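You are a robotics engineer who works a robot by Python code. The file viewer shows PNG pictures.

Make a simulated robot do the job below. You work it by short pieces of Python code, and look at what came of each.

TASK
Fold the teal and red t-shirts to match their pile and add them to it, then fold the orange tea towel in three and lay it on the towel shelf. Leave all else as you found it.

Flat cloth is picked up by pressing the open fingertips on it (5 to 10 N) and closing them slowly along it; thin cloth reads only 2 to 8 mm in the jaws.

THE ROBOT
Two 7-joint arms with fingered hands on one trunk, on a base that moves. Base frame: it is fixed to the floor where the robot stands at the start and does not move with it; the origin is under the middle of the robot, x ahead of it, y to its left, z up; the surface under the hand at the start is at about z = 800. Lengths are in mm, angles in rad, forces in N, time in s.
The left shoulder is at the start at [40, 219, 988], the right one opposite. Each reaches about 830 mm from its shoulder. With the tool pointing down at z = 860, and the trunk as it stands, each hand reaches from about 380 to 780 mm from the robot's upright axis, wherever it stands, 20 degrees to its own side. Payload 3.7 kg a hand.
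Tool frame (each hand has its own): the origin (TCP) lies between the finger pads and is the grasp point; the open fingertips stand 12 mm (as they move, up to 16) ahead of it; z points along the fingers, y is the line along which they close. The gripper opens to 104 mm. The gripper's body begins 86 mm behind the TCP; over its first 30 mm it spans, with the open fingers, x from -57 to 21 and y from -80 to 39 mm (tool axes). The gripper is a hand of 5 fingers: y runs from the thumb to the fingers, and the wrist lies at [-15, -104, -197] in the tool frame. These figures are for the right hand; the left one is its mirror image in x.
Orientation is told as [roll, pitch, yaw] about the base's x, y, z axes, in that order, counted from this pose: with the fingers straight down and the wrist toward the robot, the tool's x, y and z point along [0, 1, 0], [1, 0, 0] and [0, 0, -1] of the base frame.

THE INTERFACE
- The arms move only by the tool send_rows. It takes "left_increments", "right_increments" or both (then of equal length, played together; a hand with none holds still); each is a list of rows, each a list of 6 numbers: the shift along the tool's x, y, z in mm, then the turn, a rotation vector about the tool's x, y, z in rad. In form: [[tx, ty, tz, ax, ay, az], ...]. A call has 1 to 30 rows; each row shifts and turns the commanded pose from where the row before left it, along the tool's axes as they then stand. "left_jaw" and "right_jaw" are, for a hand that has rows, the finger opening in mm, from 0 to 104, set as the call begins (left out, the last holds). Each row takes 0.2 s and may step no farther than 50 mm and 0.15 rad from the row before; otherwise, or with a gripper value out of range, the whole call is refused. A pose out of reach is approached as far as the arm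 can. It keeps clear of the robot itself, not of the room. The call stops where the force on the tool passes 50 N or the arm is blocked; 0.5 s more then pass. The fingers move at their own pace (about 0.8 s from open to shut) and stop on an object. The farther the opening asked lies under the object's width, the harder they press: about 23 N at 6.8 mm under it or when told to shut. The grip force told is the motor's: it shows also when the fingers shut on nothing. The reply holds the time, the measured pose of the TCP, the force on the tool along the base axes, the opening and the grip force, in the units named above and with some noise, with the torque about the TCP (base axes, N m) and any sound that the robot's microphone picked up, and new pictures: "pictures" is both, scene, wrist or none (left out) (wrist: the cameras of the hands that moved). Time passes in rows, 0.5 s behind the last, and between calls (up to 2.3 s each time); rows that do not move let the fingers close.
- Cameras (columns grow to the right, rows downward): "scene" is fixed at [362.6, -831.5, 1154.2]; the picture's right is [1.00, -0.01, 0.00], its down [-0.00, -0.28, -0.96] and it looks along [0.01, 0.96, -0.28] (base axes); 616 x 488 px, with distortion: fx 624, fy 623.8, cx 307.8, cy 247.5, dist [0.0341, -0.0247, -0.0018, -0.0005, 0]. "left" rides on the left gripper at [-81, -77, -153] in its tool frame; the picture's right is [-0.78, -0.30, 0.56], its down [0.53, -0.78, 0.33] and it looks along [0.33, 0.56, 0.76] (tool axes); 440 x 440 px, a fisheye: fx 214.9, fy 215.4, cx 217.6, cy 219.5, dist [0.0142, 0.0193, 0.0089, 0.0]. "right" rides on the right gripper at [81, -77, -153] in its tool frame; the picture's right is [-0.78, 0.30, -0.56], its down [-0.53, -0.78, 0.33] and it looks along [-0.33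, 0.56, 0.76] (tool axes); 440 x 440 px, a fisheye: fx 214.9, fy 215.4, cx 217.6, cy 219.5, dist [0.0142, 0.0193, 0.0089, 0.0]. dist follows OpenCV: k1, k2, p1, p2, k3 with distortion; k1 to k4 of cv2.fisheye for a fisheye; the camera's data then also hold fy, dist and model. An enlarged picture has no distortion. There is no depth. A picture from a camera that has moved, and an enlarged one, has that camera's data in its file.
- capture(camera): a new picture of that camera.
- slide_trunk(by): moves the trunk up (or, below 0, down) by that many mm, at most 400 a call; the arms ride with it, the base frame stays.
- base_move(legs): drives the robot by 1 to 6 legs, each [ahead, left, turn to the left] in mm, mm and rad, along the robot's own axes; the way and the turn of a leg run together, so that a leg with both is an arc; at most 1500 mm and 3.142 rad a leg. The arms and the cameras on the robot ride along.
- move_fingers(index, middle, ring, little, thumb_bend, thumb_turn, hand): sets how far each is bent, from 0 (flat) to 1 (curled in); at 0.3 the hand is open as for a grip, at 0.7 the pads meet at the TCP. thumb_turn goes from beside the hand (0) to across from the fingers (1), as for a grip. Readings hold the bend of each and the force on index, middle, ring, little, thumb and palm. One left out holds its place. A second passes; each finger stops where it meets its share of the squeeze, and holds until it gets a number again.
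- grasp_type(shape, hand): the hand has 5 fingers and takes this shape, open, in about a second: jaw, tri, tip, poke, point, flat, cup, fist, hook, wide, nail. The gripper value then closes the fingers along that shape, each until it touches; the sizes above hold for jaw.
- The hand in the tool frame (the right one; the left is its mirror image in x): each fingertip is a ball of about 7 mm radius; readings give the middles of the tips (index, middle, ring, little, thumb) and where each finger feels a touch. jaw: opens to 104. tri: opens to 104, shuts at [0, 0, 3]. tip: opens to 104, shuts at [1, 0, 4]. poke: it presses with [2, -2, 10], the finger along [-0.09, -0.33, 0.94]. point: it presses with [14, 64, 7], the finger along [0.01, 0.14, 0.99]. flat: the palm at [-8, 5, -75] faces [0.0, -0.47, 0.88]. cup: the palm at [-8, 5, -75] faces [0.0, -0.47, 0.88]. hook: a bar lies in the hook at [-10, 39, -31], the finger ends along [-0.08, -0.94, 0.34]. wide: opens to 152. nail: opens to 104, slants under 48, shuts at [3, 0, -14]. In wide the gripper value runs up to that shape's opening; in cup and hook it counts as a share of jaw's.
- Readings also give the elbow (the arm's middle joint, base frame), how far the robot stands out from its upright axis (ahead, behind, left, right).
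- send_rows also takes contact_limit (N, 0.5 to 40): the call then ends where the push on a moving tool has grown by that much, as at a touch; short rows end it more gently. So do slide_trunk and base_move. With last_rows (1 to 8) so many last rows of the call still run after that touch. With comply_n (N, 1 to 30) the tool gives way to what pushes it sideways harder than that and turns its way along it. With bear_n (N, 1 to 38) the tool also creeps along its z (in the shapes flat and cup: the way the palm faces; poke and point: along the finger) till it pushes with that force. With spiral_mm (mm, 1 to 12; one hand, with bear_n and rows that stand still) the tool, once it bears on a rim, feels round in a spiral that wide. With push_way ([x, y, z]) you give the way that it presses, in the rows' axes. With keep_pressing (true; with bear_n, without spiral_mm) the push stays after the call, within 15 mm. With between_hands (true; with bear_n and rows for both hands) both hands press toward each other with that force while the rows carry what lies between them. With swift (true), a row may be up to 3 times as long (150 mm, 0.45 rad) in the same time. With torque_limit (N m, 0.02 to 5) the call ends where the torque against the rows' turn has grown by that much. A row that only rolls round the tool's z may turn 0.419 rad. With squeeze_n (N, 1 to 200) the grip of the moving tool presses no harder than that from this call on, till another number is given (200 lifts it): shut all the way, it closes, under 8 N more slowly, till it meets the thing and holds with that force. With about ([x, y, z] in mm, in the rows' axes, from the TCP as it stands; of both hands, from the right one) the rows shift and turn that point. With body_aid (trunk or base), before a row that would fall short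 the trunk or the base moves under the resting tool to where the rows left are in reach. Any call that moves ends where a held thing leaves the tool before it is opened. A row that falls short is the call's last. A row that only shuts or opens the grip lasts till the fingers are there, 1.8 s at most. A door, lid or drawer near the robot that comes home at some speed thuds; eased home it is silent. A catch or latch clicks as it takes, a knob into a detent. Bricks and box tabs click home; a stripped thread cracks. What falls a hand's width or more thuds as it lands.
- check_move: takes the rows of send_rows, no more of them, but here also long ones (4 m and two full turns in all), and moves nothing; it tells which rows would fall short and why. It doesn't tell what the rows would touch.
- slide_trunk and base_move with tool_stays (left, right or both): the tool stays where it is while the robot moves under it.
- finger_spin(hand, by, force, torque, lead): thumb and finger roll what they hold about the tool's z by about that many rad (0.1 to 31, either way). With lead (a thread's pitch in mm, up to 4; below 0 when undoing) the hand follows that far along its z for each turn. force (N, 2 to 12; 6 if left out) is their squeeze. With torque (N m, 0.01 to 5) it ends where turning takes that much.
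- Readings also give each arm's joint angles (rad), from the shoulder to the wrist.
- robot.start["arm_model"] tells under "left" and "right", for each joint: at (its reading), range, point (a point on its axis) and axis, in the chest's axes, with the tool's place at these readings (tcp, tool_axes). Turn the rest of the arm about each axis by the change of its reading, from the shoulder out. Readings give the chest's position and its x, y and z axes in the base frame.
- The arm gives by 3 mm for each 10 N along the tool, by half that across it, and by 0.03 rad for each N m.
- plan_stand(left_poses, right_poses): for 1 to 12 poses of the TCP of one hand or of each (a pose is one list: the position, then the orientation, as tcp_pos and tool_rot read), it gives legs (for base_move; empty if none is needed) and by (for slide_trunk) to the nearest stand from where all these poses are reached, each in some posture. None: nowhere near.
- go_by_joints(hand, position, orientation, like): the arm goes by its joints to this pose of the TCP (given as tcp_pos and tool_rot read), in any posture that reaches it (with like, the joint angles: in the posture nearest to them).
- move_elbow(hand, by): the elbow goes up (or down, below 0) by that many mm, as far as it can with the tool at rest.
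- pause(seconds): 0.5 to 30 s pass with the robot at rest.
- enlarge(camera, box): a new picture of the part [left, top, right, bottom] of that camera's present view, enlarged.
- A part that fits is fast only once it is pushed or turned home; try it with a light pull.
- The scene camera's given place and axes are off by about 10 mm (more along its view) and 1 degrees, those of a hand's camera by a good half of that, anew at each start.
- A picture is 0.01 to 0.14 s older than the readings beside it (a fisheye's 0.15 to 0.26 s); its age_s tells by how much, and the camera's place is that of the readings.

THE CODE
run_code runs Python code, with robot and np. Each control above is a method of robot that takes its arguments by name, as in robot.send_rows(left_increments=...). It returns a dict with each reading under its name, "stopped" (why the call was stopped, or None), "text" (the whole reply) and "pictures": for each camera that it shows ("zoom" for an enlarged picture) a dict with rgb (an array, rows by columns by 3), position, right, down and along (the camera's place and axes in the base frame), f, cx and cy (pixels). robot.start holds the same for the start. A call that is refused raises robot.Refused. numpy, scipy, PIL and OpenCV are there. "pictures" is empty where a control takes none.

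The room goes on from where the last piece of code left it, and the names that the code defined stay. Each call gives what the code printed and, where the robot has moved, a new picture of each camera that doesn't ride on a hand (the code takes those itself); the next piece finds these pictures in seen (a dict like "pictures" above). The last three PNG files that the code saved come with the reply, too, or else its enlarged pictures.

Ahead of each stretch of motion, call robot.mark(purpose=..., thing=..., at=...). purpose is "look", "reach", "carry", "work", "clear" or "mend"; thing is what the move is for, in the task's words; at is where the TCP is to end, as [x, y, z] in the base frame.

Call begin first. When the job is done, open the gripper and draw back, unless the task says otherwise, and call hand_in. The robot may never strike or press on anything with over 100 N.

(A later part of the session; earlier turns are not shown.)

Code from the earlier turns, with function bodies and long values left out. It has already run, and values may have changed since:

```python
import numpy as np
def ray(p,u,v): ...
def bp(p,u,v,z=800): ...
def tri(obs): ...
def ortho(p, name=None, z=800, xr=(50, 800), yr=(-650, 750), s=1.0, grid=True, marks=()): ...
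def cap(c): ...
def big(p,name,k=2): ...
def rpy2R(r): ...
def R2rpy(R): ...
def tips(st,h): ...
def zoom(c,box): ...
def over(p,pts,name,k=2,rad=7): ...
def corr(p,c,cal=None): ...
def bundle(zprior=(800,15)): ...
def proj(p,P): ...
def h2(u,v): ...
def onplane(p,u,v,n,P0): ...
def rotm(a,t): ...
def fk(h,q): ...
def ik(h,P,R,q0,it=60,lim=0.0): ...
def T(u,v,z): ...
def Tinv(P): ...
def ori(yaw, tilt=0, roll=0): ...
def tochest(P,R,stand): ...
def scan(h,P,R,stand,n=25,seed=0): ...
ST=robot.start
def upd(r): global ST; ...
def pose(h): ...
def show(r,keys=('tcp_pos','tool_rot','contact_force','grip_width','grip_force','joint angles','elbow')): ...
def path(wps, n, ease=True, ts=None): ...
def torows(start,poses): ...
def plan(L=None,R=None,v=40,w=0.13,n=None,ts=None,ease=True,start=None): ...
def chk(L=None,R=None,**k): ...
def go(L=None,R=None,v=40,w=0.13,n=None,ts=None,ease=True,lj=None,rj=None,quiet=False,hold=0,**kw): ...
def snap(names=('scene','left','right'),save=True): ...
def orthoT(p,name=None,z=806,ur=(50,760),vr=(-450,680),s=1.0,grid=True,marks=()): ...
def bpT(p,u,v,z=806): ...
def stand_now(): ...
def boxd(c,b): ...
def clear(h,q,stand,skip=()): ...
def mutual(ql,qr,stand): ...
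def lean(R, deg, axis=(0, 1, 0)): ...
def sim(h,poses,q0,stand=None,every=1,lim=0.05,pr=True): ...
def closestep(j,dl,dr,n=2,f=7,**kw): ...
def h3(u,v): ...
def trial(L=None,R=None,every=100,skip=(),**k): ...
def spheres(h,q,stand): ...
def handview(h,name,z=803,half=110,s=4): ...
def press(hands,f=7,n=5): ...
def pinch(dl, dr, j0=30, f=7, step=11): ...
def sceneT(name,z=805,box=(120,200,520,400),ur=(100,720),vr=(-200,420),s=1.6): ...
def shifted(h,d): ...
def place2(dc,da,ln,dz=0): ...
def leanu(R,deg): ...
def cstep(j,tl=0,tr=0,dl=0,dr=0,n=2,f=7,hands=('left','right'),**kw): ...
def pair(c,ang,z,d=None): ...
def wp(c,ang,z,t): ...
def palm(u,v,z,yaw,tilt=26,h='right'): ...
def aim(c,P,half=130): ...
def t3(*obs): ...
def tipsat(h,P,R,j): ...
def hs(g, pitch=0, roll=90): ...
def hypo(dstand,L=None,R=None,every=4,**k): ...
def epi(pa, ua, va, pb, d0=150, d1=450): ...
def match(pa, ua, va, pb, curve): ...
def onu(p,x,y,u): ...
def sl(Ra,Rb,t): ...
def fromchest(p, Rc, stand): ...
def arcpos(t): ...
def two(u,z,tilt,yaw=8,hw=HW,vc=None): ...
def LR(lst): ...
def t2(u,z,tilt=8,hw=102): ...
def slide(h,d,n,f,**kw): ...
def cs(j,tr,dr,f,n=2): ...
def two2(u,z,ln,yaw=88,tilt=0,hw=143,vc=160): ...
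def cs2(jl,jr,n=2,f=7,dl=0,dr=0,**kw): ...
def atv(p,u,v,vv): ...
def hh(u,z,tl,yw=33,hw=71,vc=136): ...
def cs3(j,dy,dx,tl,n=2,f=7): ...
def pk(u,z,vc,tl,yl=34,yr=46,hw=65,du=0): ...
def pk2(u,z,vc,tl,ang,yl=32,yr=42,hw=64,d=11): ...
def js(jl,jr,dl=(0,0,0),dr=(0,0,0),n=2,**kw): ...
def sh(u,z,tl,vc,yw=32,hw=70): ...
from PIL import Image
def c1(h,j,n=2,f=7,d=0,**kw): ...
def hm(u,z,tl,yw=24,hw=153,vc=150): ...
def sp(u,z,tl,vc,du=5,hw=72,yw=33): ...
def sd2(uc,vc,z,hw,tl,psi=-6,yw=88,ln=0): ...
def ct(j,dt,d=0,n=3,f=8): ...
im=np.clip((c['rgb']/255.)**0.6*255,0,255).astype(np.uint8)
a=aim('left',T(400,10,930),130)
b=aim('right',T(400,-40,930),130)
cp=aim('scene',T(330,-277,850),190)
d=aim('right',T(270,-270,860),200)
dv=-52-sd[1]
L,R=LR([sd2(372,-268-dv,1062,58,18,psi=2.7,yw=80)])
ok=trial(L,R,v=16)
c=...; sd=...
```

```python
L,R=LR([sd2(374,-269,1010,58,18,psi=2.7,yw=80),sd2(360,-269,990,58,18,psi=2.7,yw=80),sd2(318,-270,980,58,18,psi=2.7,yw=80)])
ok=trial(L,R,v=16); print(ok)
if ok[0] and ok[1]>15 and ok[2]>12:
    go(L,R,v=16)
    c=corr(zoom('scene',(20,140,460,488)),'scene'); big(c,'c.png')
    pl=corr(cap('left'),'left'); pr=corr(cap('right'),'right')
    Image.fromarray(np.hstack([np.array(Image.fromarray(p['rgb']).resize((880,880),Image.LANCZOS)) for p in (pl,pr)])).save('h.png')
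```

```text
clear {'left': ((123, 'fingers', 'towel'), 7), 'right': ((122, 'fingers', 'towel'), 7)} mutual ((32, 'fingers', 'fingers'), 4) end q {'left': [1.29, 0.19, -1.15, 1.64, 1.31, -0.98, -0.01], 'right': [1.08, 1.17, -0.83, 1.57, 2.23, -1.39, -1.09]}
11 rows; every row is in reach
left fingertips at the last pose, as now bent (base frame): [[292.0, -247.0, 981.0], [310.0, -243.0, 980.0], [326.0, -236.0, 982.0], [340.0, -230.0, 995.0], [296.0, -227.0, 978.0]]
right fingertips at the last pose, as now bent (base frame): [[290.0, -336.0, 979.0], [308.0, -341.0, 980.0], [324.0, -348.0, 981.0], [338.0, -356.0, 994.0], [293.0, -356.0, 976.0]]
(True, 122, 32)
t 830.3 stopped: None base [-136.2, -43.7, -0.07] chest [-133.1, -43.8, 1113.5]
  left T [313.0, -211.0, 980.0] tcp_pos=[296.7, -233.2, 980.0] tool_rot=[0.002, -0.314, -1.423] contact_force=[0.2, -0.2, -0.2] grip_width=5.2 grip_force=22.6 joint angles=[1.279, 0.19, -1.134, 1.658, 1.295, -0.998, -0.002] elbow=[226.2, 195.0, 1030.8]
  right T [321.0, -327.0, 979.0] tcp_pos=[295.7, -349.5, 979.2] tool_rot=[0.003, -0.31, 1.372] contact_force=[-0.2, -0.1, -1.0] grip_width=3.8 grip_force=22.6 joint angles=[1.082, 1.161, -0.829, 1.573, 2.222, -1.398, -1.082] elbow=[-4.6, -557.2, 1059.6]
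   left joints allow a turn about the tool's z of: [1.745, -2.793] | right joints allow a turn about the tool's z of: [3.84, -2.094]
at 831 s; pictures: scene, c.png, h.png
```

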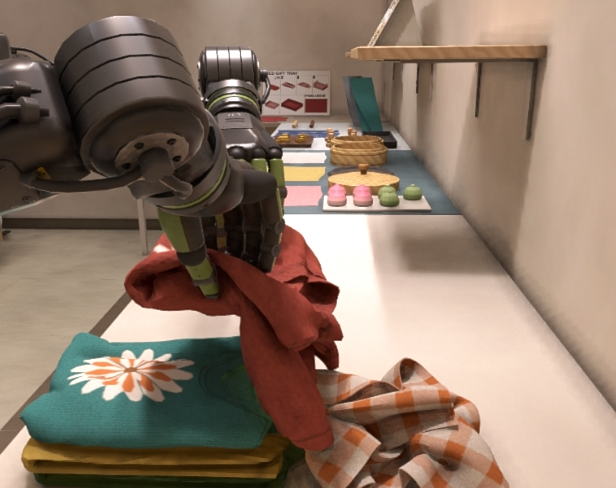

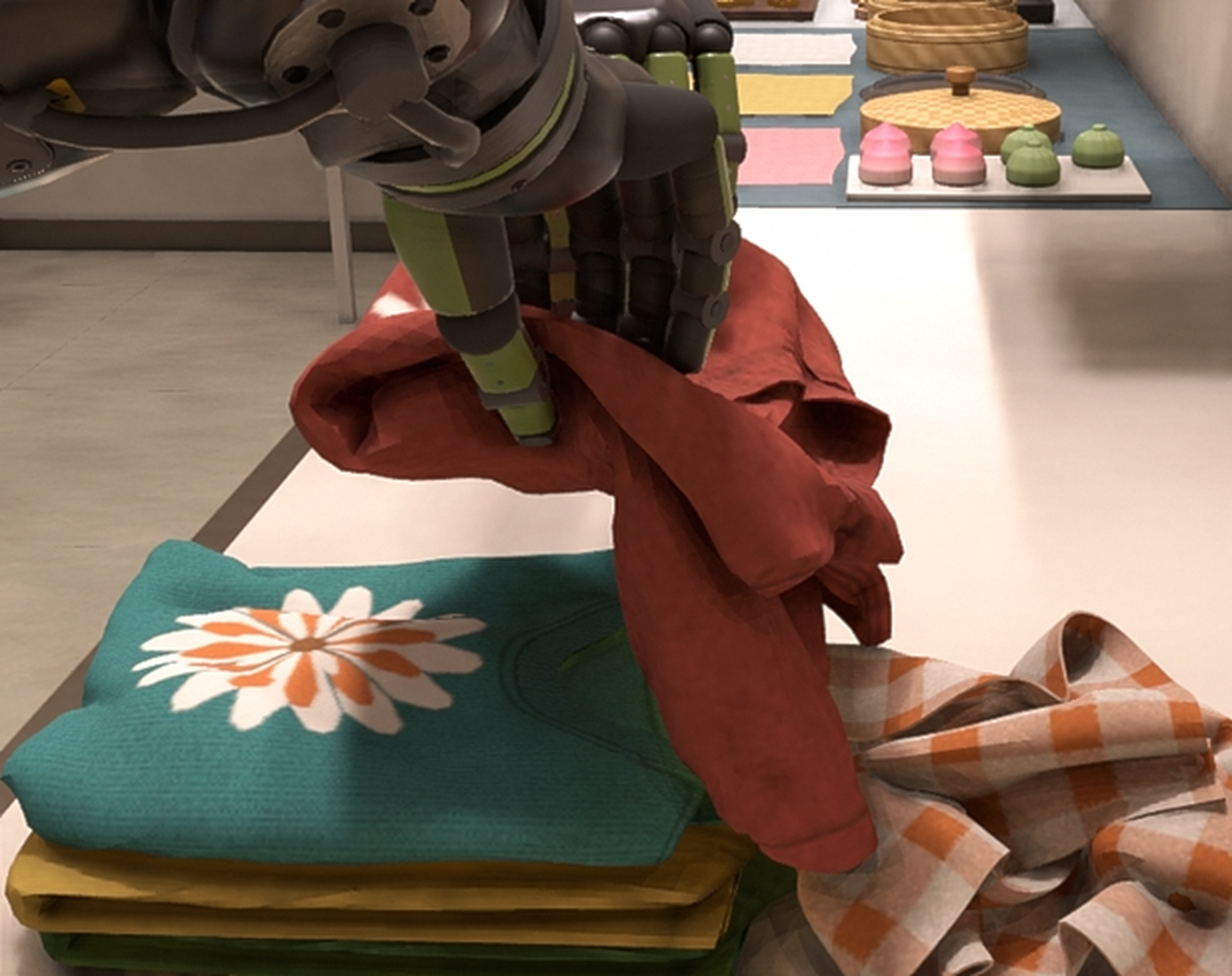

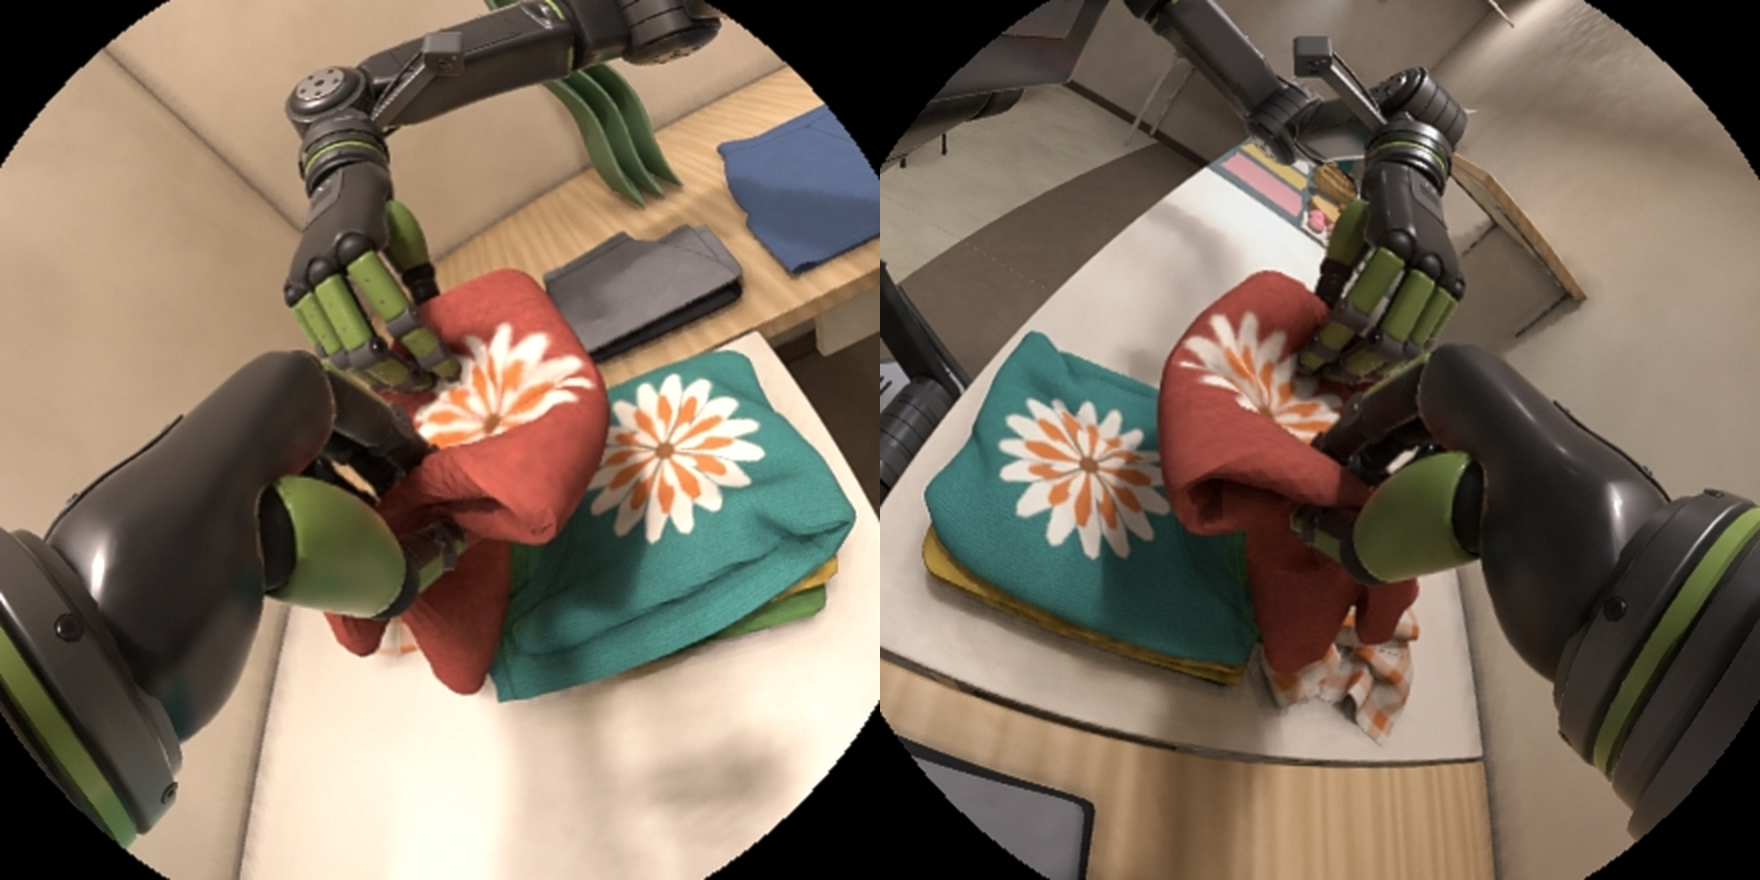

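```python
L,R=LR([sd2(282,-271,964,58,18,psi=2.7,yw=80),sd2(248,-272,936,58,18,psi=2.7,yw=80)])
ok=trial(L,R,v=16); print(ok)
if ok[0] and ok[1]>15 and ok[2]>12:
    go(L,R,v=16)
    c=corr(zoom('scene',(0,190,380,488)),'scene'); big(c,'c.png')
    pl=corr(cap('left'),'left'); pr=corr(cap('right'),'right')
    Image.fromarray(np.hstack([np.array(Image.fromarray(p['rgb']).resize((880,880),Image.LANCZOS)) for p in (pl,pr)])).save('h.png')
```

```text
clear {'left': ((113, 'knuckle', 'pile'), 7), 'right': ((113, 'knuckle', 'pile'), 7)} mutual ((32, 'fingers', 'fingers'), 3) end q {'left': [1.16, 0.23, -1.22, 1.91, 1.07, -0.98, 0.22], 'right': [0.84, 1.42, -0.84, 1.84, 2.36, -1.18, -1.23]}
8 rows; every row is in reach
left fingertips at the last pose, as now bent (base frame): [[224.0, -246.0, 937.0], [242.0, -241.0, 936.0], [258.0, -235.0, 938.0], [272.0, -229.0, 951.0], [228.0, -226.0, 934.0]]
right fingertips at the last pose, as now bent (base frame): [[220.0, -334.0, 935.0], [238.0, -339.0, 936.0], [254.0, -346.0, 938.0], [268.0, -354.0, 950.0], [223.0, -354.0, 932.0]]
(True, 113, 32)
t 832.8 stopped: None base [-136.1, -43.7, -0.07] chest [-134.0, -42.0, 1114.4]
  left T [246.0, -214.0, 937.0] tcp_pos=[229.1, -232.0, 936.8] tool_rot=[0.002, -0.314, -1.423] contact_force=[-0.4, -0.6, 0.0] grip_width=5.2 grip_force=23.0 joint angles=[1.18, 0.232, -1.23, 1.906, 1.068, -0.972, 0.234] elbow=[216.6, 207.3, 1001.3]
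  right T [252.0, -330.0, 936.0] tcp_pos=[226.7, -347.5, 936.4] tool_rot=[-0.002, -0.318, 1.369] contact_force=[-0.1, 0.9, -1.0] grip_width=3.8 grip_force=22.3 joint angles=[0.834, 1.419, -0.82, 1.845, 2.356, -1.182, -1.222] elbow=[-76.1, -572.6, 1080.4]
   left joints allow a turn about the tool's z of: [3.142, -2.618] | right joints allow a turn about the tool's z of: [3.491, -2.269]
at 833 s; pictures: scene, c.png, h.png
```

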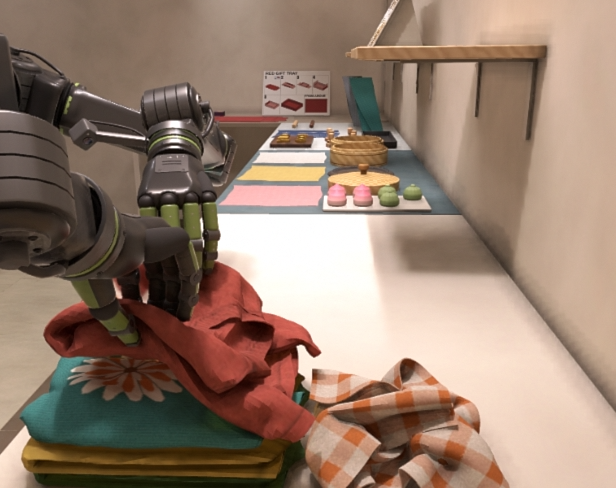

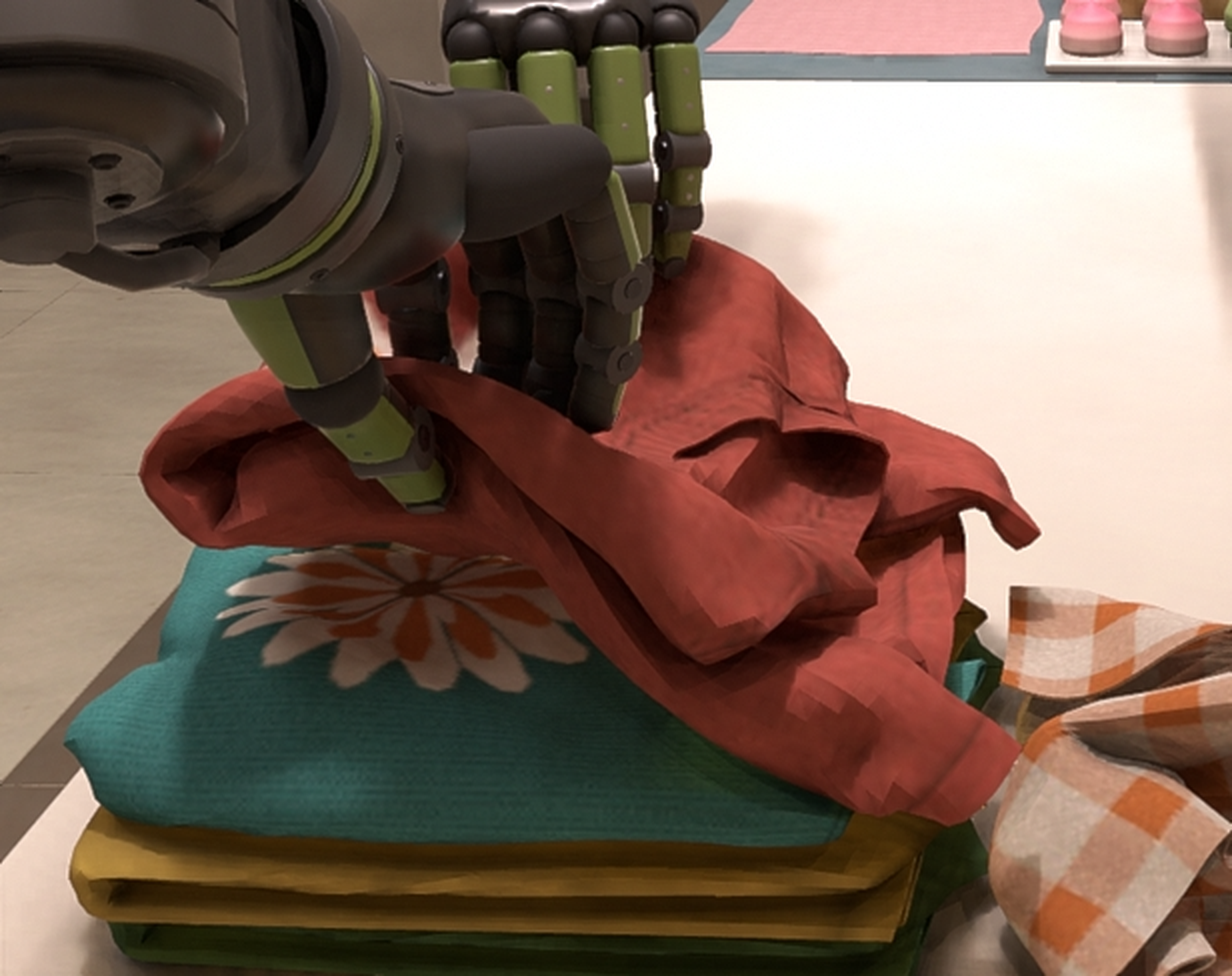

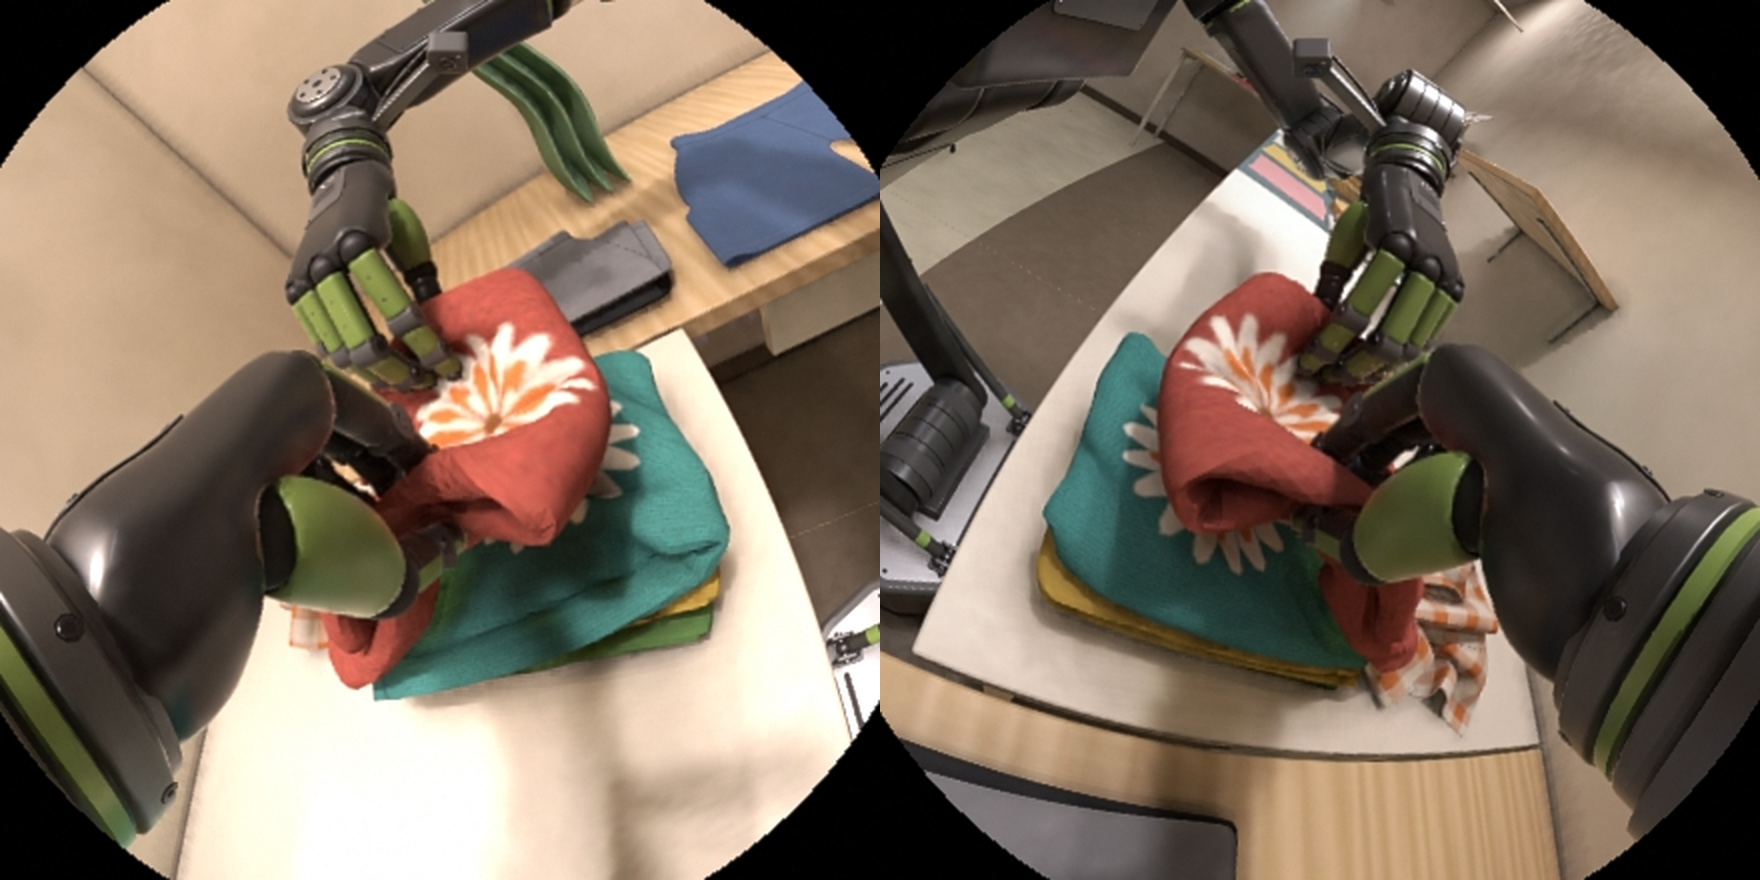

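```python
L,R=LR([sd2(229,-274,916,58,17,psi=2.7,yw=80),sd2(217,-275,898,59,15,psi=2.7,yw=80)])
ok=trial(L,R,v=12); print(ok)
if ok[0] and ok[1]>15 and ok[2]>12:
    go(L,R,v=12)
    c=corr(zoom('scene',(0,190,380,488)),'scene'); big(c,'c.png')
    pl=corr(cap('left'),'left'); pr=corr(cap('right'),'right')
    Image.fromarray(np.hstack([np.array(Image.fromarray(p['rgb']).resize((880,880),Image.LANCZOS)) for p in (pl,pr)])).save('h.png')
```

```text
clear {'left': ((75, 'knuckle', 'pile'), 5), 'right': ((75, 'knuckle', 'pile'), 5)} mutual ((29, 'fingers', 'fingers'), 4) end q {'left': [1.11, 0.21, -1.31, 1.96, 0.95, -1.0, 0.31], 'right': [0.73, 1.51, -0.88, 1.94, 2.36, -1.07, -1.32]}
6 rows; every row is in reach
left fingertips at the last pose, as now bent (base frame): [[192.0, -245.0, 898.0], [210.0, -240.0, 897.0], [226.0, -234.0, 899.0], [241.0, -229.0, 912.0], [196.0, -225.0, 896.0]]
right fingertips at the last pose, as now bent (base frame): [[188.0, -336.0, 896.0], [206.0, -341.0, 897.0], [222.0, -348.0, 899.0], [236.0, -355.0, 912.0], [191.0, -356.0, 894.0]]
(True, 75, 29)
t 834.9 stopped: None base [-136.1, -43.7, -0.07] chest [-134.2, -42.1, 1114.4]
  left T [214.0, -216.0, 898.0] tcp_pos=[197.1, -231.6, 898.1] tool_rot=[-0.002, -0.264, -1.425] contact_force=[-0.7, 0.2, 0.1] grip_width=5.2 grip_force=22.8 joint angles=[1.114, 0.218, -1.297, 1.967, 0.948, -1.004, 0.314] elbow=[205.5, 204.4, 982.8]
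  right T [218.0, -334.0, 899.0] tcp_pos=[192.9, -349.4, 898.8] tool_rot=[-0.003, -0.264, 1.367] contact_force=[0.2, -0.5, -0.5] grip_width=3.8 grip_force=23.3 joint angles=[0.73, 1.527, -0.871, 1.955, 2.36, -1.063, -1.312] elbow=[-108.0, -578.7, 1098.5]
   left joints allow a turn about the tool's z of: [3.316, -1.396] | right joints allow a turn about the tool's z of: [0.873, -2.443]
at 835 s; pictures: scene, c.png, h.png
```

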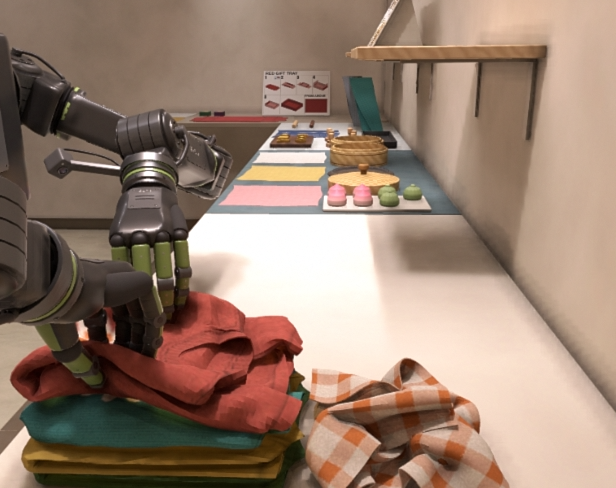

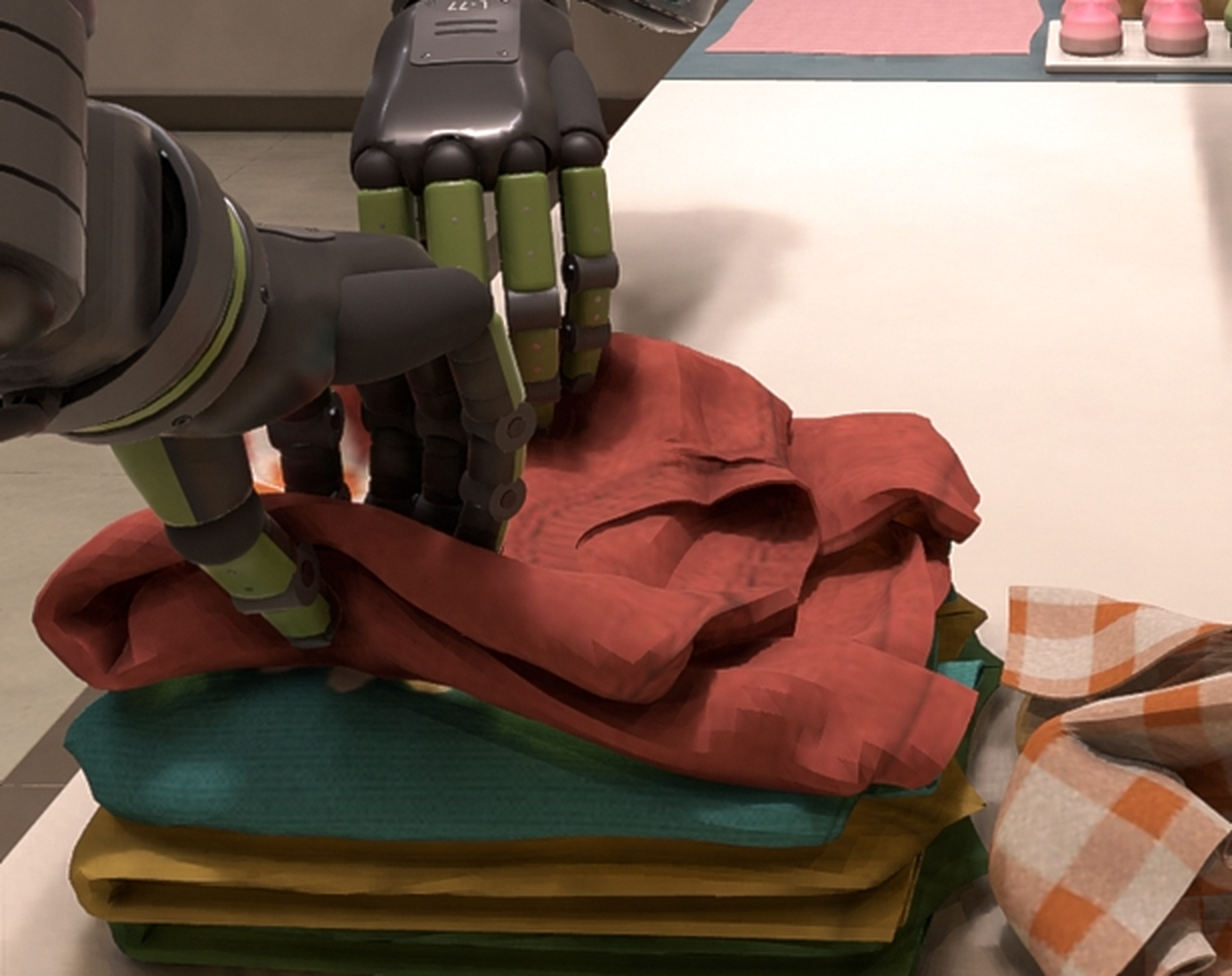

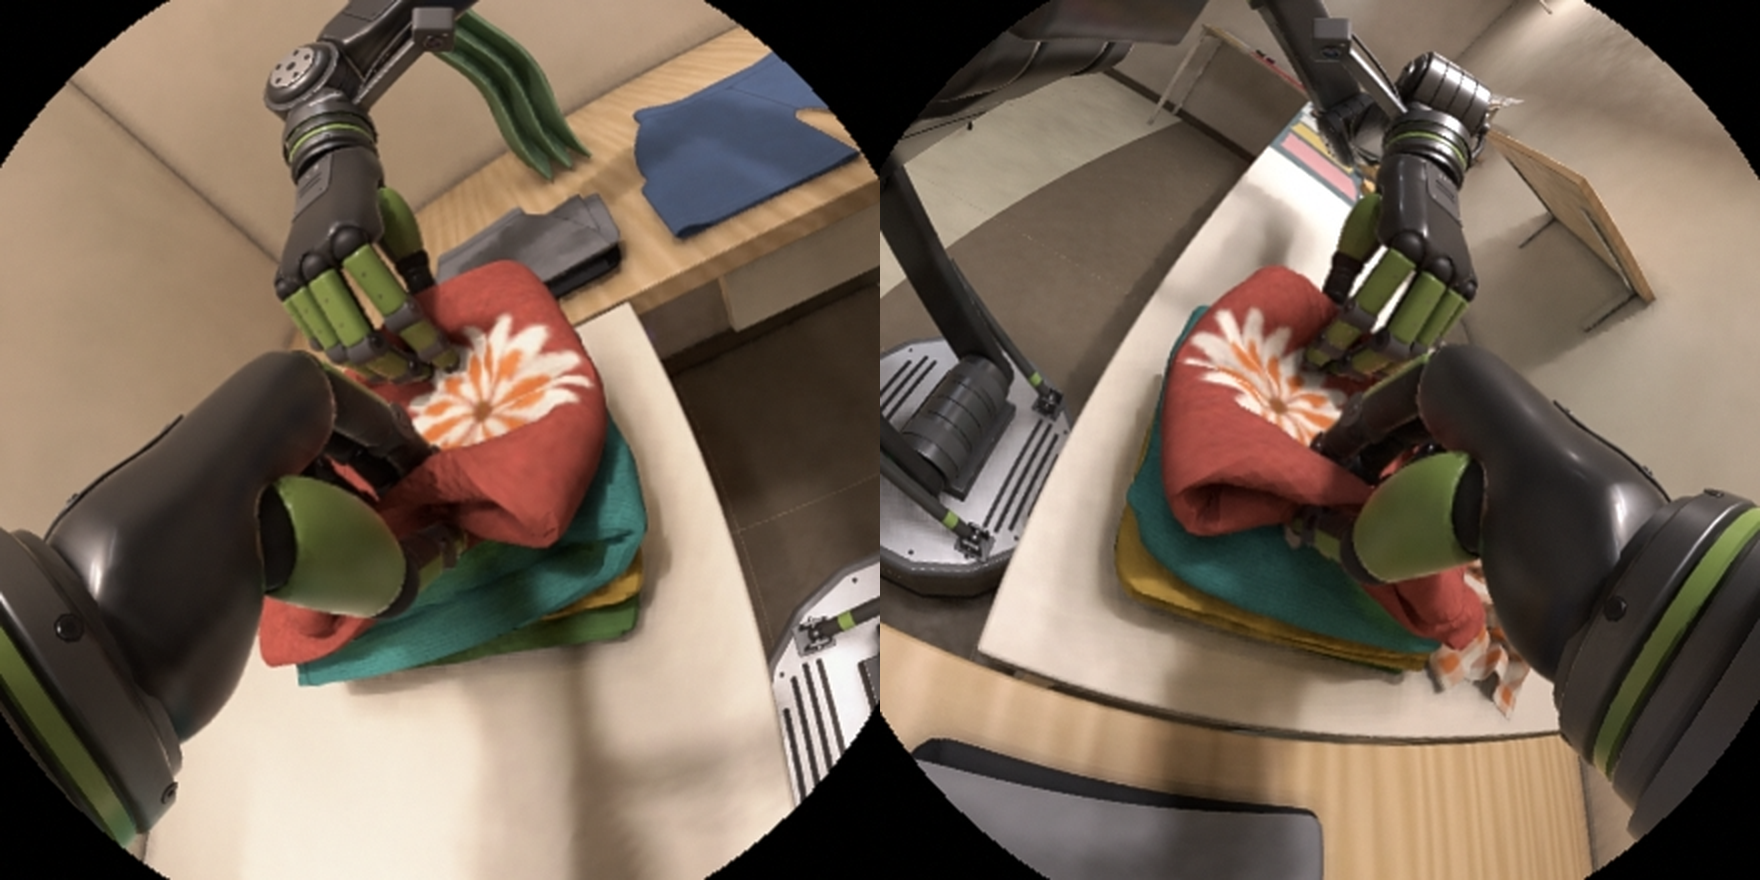

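```python
robot.mark(purpose='clear',thing='red t-shirt',at=T(225,-275,960).tolist())
L,R=LR([sd2(216,-275,896,80,13,psi=2.7,yw=80)])
go(L,R,n=3,lj=48,rj=48,quiet=True,ease=False)
L,R=LR([sd2(216,-275,897,100,9,psi=2.7,yw=80),sd2(218,-275,903,116,6,psi=2.7,yw=80),sd2(235,-275,950,122,6,psi=2.7,yw=72)])
ok=trial(L,R,n=10); print(ok)
if ok[0] and ok[1]>15 and ok[2]>12:
    go(L,R,n=10)
    c=corr(zoom('scene',(0,190,380,488)),'scene'); big(c,'c.png')
    pl=corr(cap('left'),'left'); pr=corr(cap('right'),'right')
    Image.fromarray(np.hstack([np.array(Image.fromarray(p['rgb']).resize((880,880),Image.LANCZOS)) for p in (pl,pr)])).save('h.png')
```

```text
clear {'left': ((74, 'knuckle', 'pile'), 0), 'right': ((73, 'knuckle', 'pile'), 0)} mutual ((71, 'fingers', 'fingers'), 0) end q {'left': [1.28, 0.3, -1.21, 2.04, 1.12, -1.25, 0.45], 'right': [0.85, 1.54, -0.77, 1.84, 2.22, -1.27, -1.08]}
10 rows; every row is in reach
left fingertips at the last pose, as now bent (base frame): [[221.0, -202.0, 949.0], [237.0, -197.0, 949.0], [253.0, -192.0, 953.0], [267.0, -189.0, 965.0], [209.0, -140.0, 943.0]]
right fingertips at the last pose, as now bent (base frame): [[217.0, -383.0, 949.0], [233.0, -388.0, 950.0], [249.0, -394.0, 953.0], [263.0, -398.0, 965.0], [202.0, -445.0, 944.0]]
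(True, 73, 71)
t 838.4 stopped: None base [-136.2, -43.7, -0.07] chest [-134.2, -42.0, 1114.4]
  left T [229.0, -154.0, 949.0] tcp_pos=[216.5, -170.9, 949.0] tool_rot=[-0.006, -0.104, -1.286] contact_force=[-0.3, 0.0, 0.3] grip_width=48.2 grip_force=0.0 joint angles=[1.281, 0.298, -1.204, 2.042, 1.121, -1.253, 0.447] elbow=[221.0, 228.5, 1034.3]
  right T [243.0, -398.0, 950.0] tcp_pos=[212.4, -415.1, 949.5] tool_rot=[0.01, -0.108, 1.235] contact_force=[0.3, -0.2, -0.3] grip_width=49.3 grip_force=0.1 joint angles=[0.848, 1.525, -0.749, 1.826, 2.22, -1.293, -1.073] elbow=[-104.7, -581.1, 1106.2]
   left joints allow a turn about the tool's z of: [3.316, -2.443] | right joints allow a turn about the tool's z of: [2.269, -2.269]
at 838 s; pictures: scene, c.png, h.png
```

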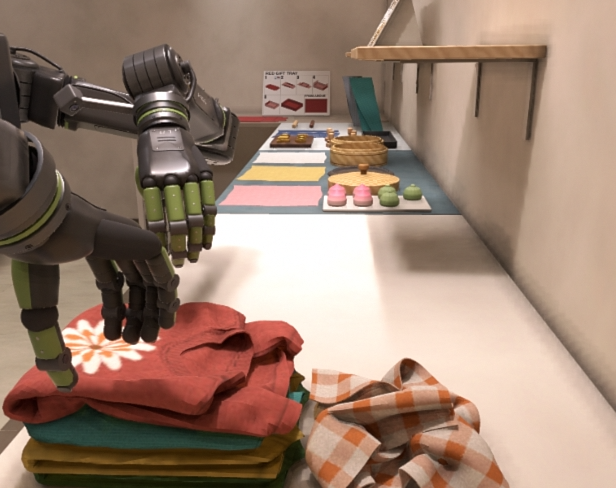

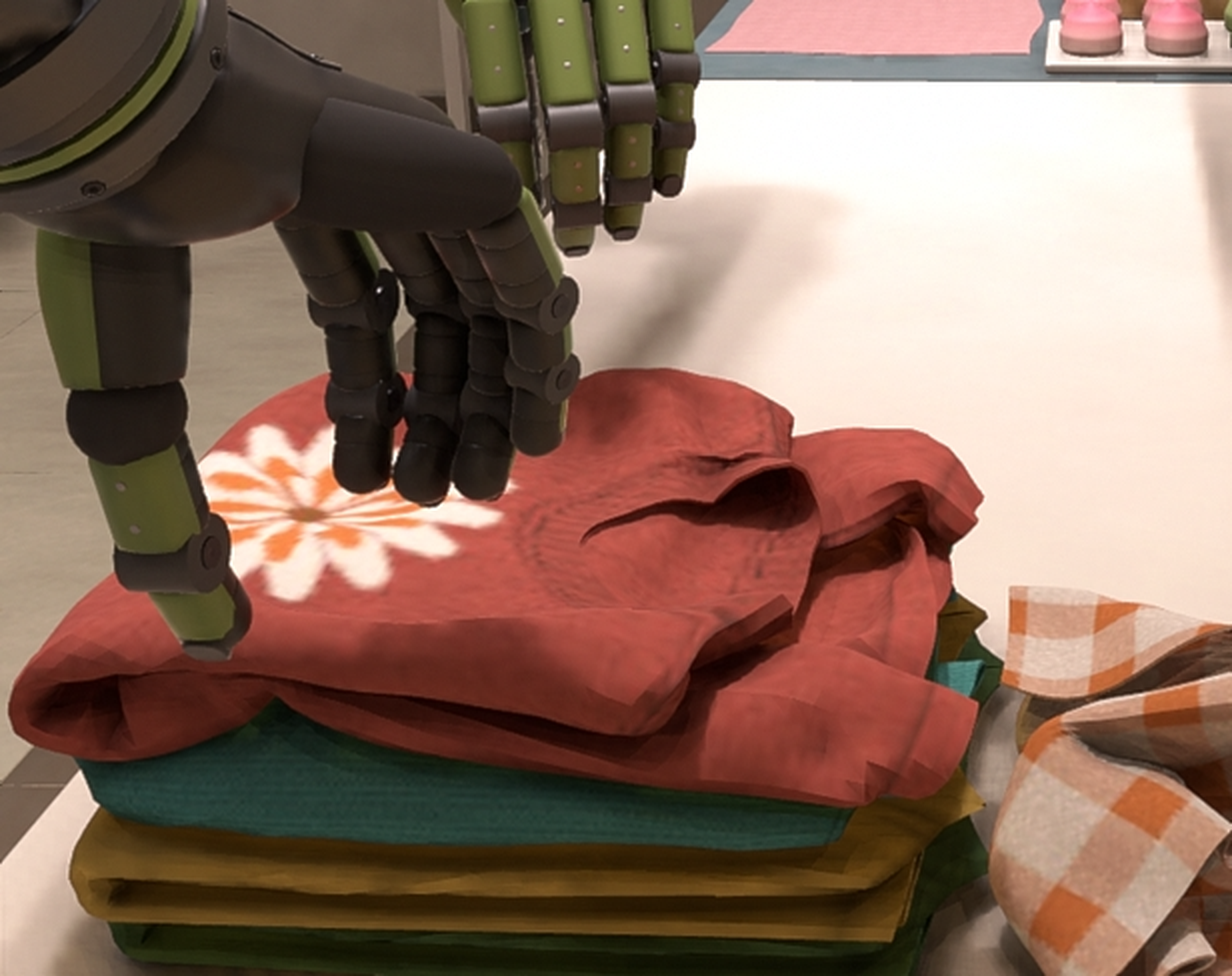

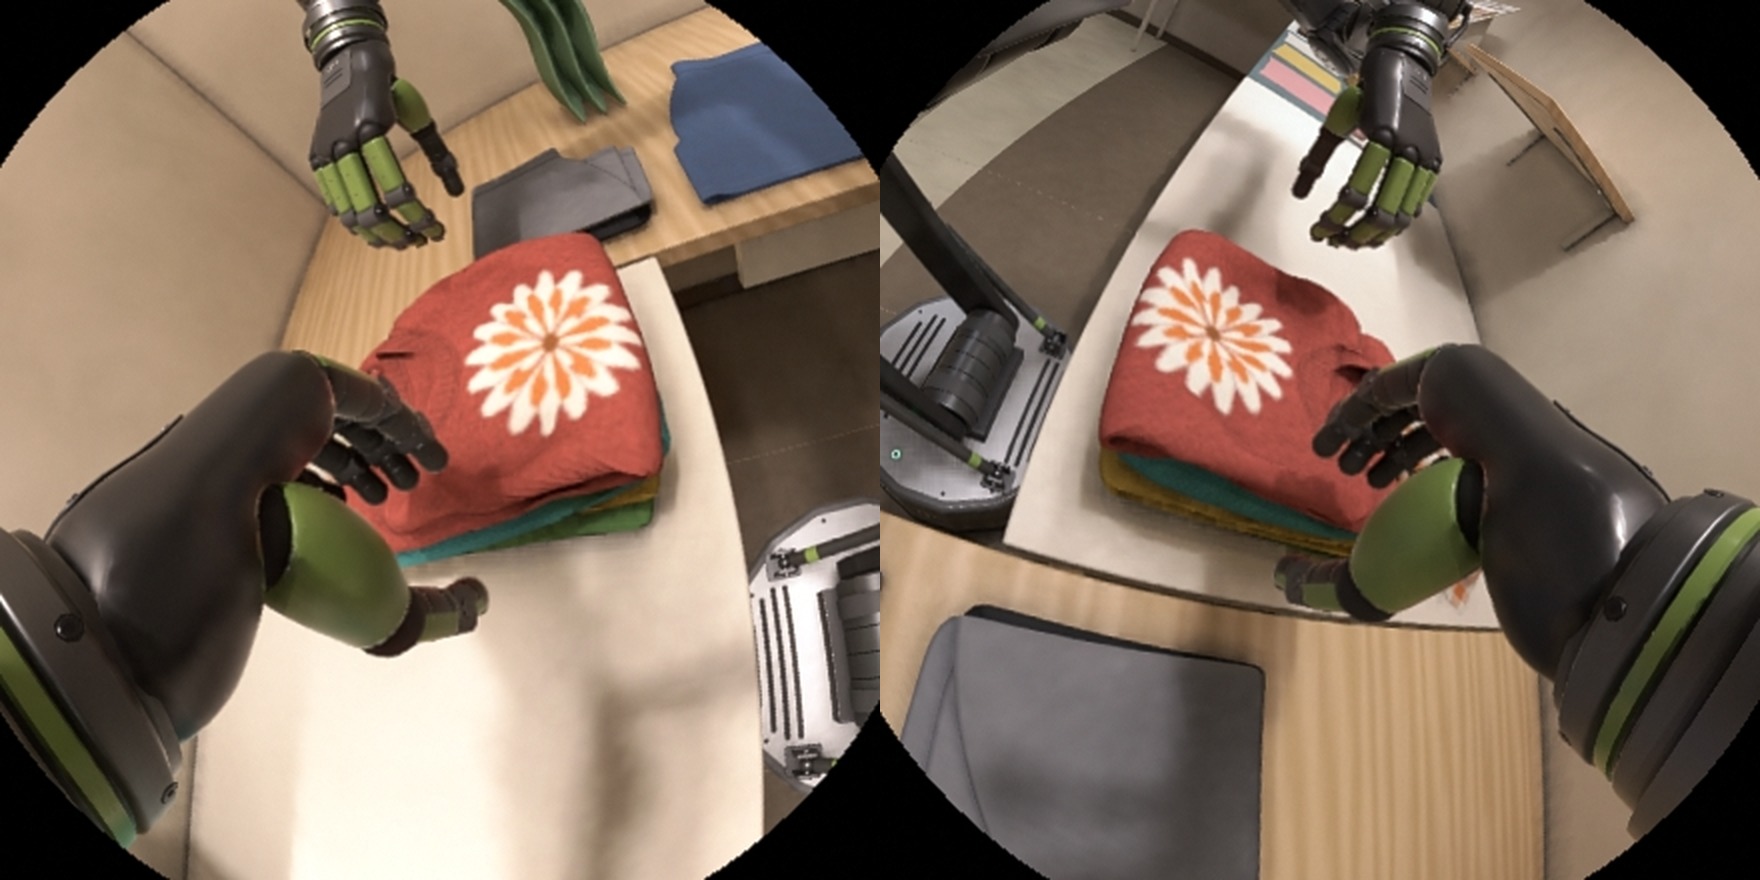

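```python
a=corr(zoom('left',(110,80,360,330)),'left'); b=corr(zoom('right',(80,80,330,330)),'right')
orthoT(a,'o.png',z=885,ur=(100,440),vr=(-420,-130),s=2.8); orthoT(b,'o2.png',z=885,ur=(100,440),vr=(-420,-130),s=2.8)
print(t3((c,306,515),(pl,549,342),(pr,1212-880,333)))
for px,vv in(((10,700),-368),((790,610),-325),((805,470),-230),((978,705),-320),((983,500),-220),((870,805),-365),((680,690),-360),((915,432),-180)): print(px,atv(c,*px,vv))
```

```text
(array([ 191.9, -276.6,  894.9]), [[3.0, -5.0], [1.0, 0.0], [-1.0, 2.0]])
(10, 700) [ 146.4 -368.   883.3]
(790, 610) [ 340.6 -325.   889.3]
(805, 470) [ 331.6 -230.   886.6]
(978, 705) [ 391.  -320.   858.3]
(983, 500) [ 387.2 -220.   872.4]
(870, 805) [ 365.8 -365.   855.9]
(680, 690) [ 317.3 -360.   885.1]
(915, 432) [ 362.  -180.   878.1]
at 838 s; pictures: o.png, o2.png
```

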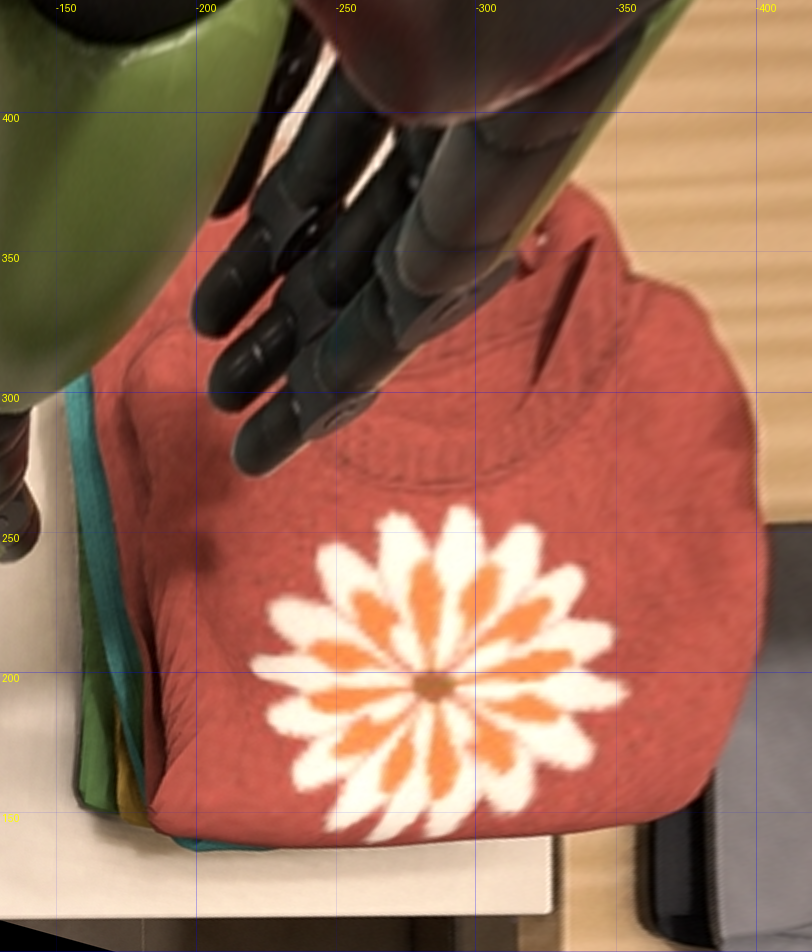

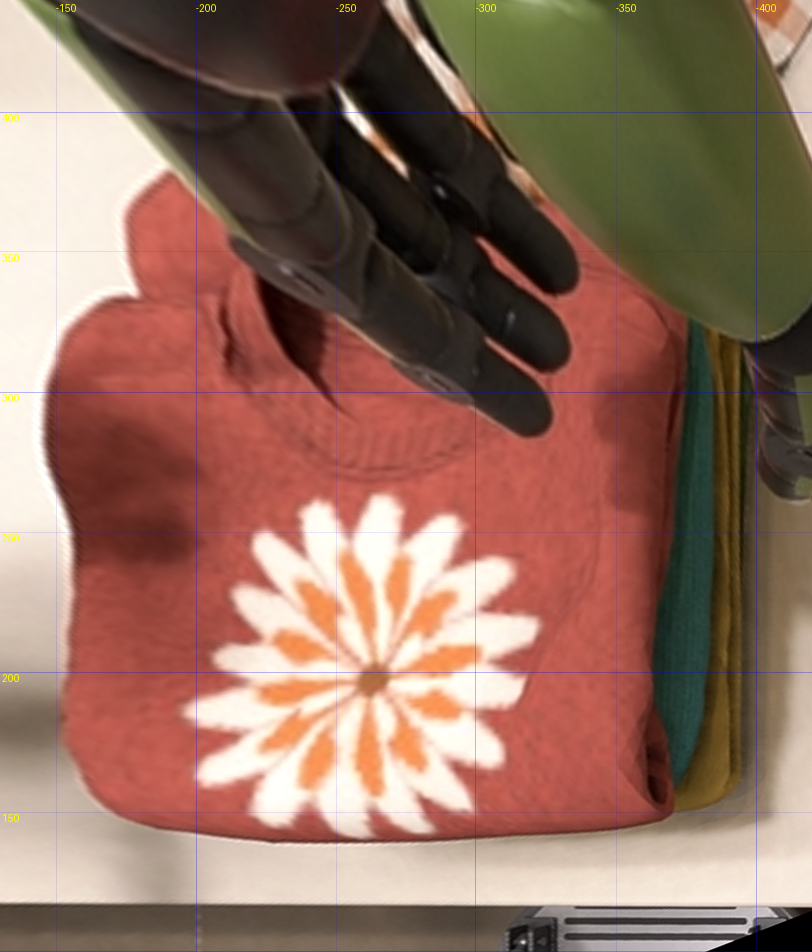

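```python
robot.mark(purpose='work',thing='red t-shirt',at=T(310,-275,895).tolist())
L=[(T(308,-205,935),ori(-36,-4))]; R=[(T(308,-346,935),ori(38,-4))]
ok=trial(L,R,v=20); print(ok)
if ok[0] and ok[1]>15 and ok[2]>12:
    go(L,R,v=20,lj=30,rj=30)
    c=aim('scene',T(330,-275,885),85); big(c,'c.png')
    a=aim('left',T(320,-260,882),105); b=aim('right',T(320,-290,882),105); big(a,'a.png'); big(b,'b.png')
```

```text
clear {'left': ((77, 'fingers', 'towel'), 7), 'right': ((77, 'fingers', 'towel'), 7)} mutual ((41, 'cam', 'cam'), 7) end q {'left': [1.38, -0.02, -1.29, 1.59, 0.93, -1.49, 0.88], 'right': [0.99, 1.27, -0.81, 1.99, 1.51, -1.24, -0.02]}
8 rows; every row is in reach
left fingertips at the last pose, as now bent (base frame): [[313.0, -251.0, 930.0], [324.0, -238.0, 930.0], [335.0, -226.0, 934.0], [346.0, -216.0, 945.0], [269.0, -206.0, 935.0]]
right fingertips at the last pose, as now bent (base frame): [[304.0, -345.0, 929.0], [314.0, -360.0, 930.0], [323.0, -374.0, 933.0], [334.0, -384.0, 945.0], [255.0, -386.0, 935.0]]
(True, 77, 41)
t 840.5 stopped: None base [-136.2, -43.7, -0.07] chest [-133.8, -42.4, 1114.6]
  left T [309.0, -205.0, 936.0] tcp_pos=[292.9, -227.7, 936.1] tool_rot=[0.005, 0.068, -0.698] contact_force=[0.3, 0.5, 0.5] grip_width=28.8 grip_force=0.0 joint angles=[1.393, -0.021, -1.292, 1.595, 0.929, -1.497, 0.89] elbow=[229.2, 129.3, 1064.3]
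  right T [307.0, -346.0, 936.0] tcp_pos=[280.1, -367.6, 935.9] tool_rot=[-0.009, 0.073, 0.586] contact_force=[-0.5, 0.2, 1.0] grip_width=30.0 grip_force=0.1 joint angles=[1.038, 1.281, -0.85, 2.0, 1.51, -1.246, 0.0] elbow=[-35.7, -565.0, 1072.3]
   left joints allow a turn about the tool's z of: [1.92, -1.222] | right joints allow a turn about the tool's z of: [2.793, -2.967]
at 840 s; pictures: scene, c.png, a.png, b.png
```

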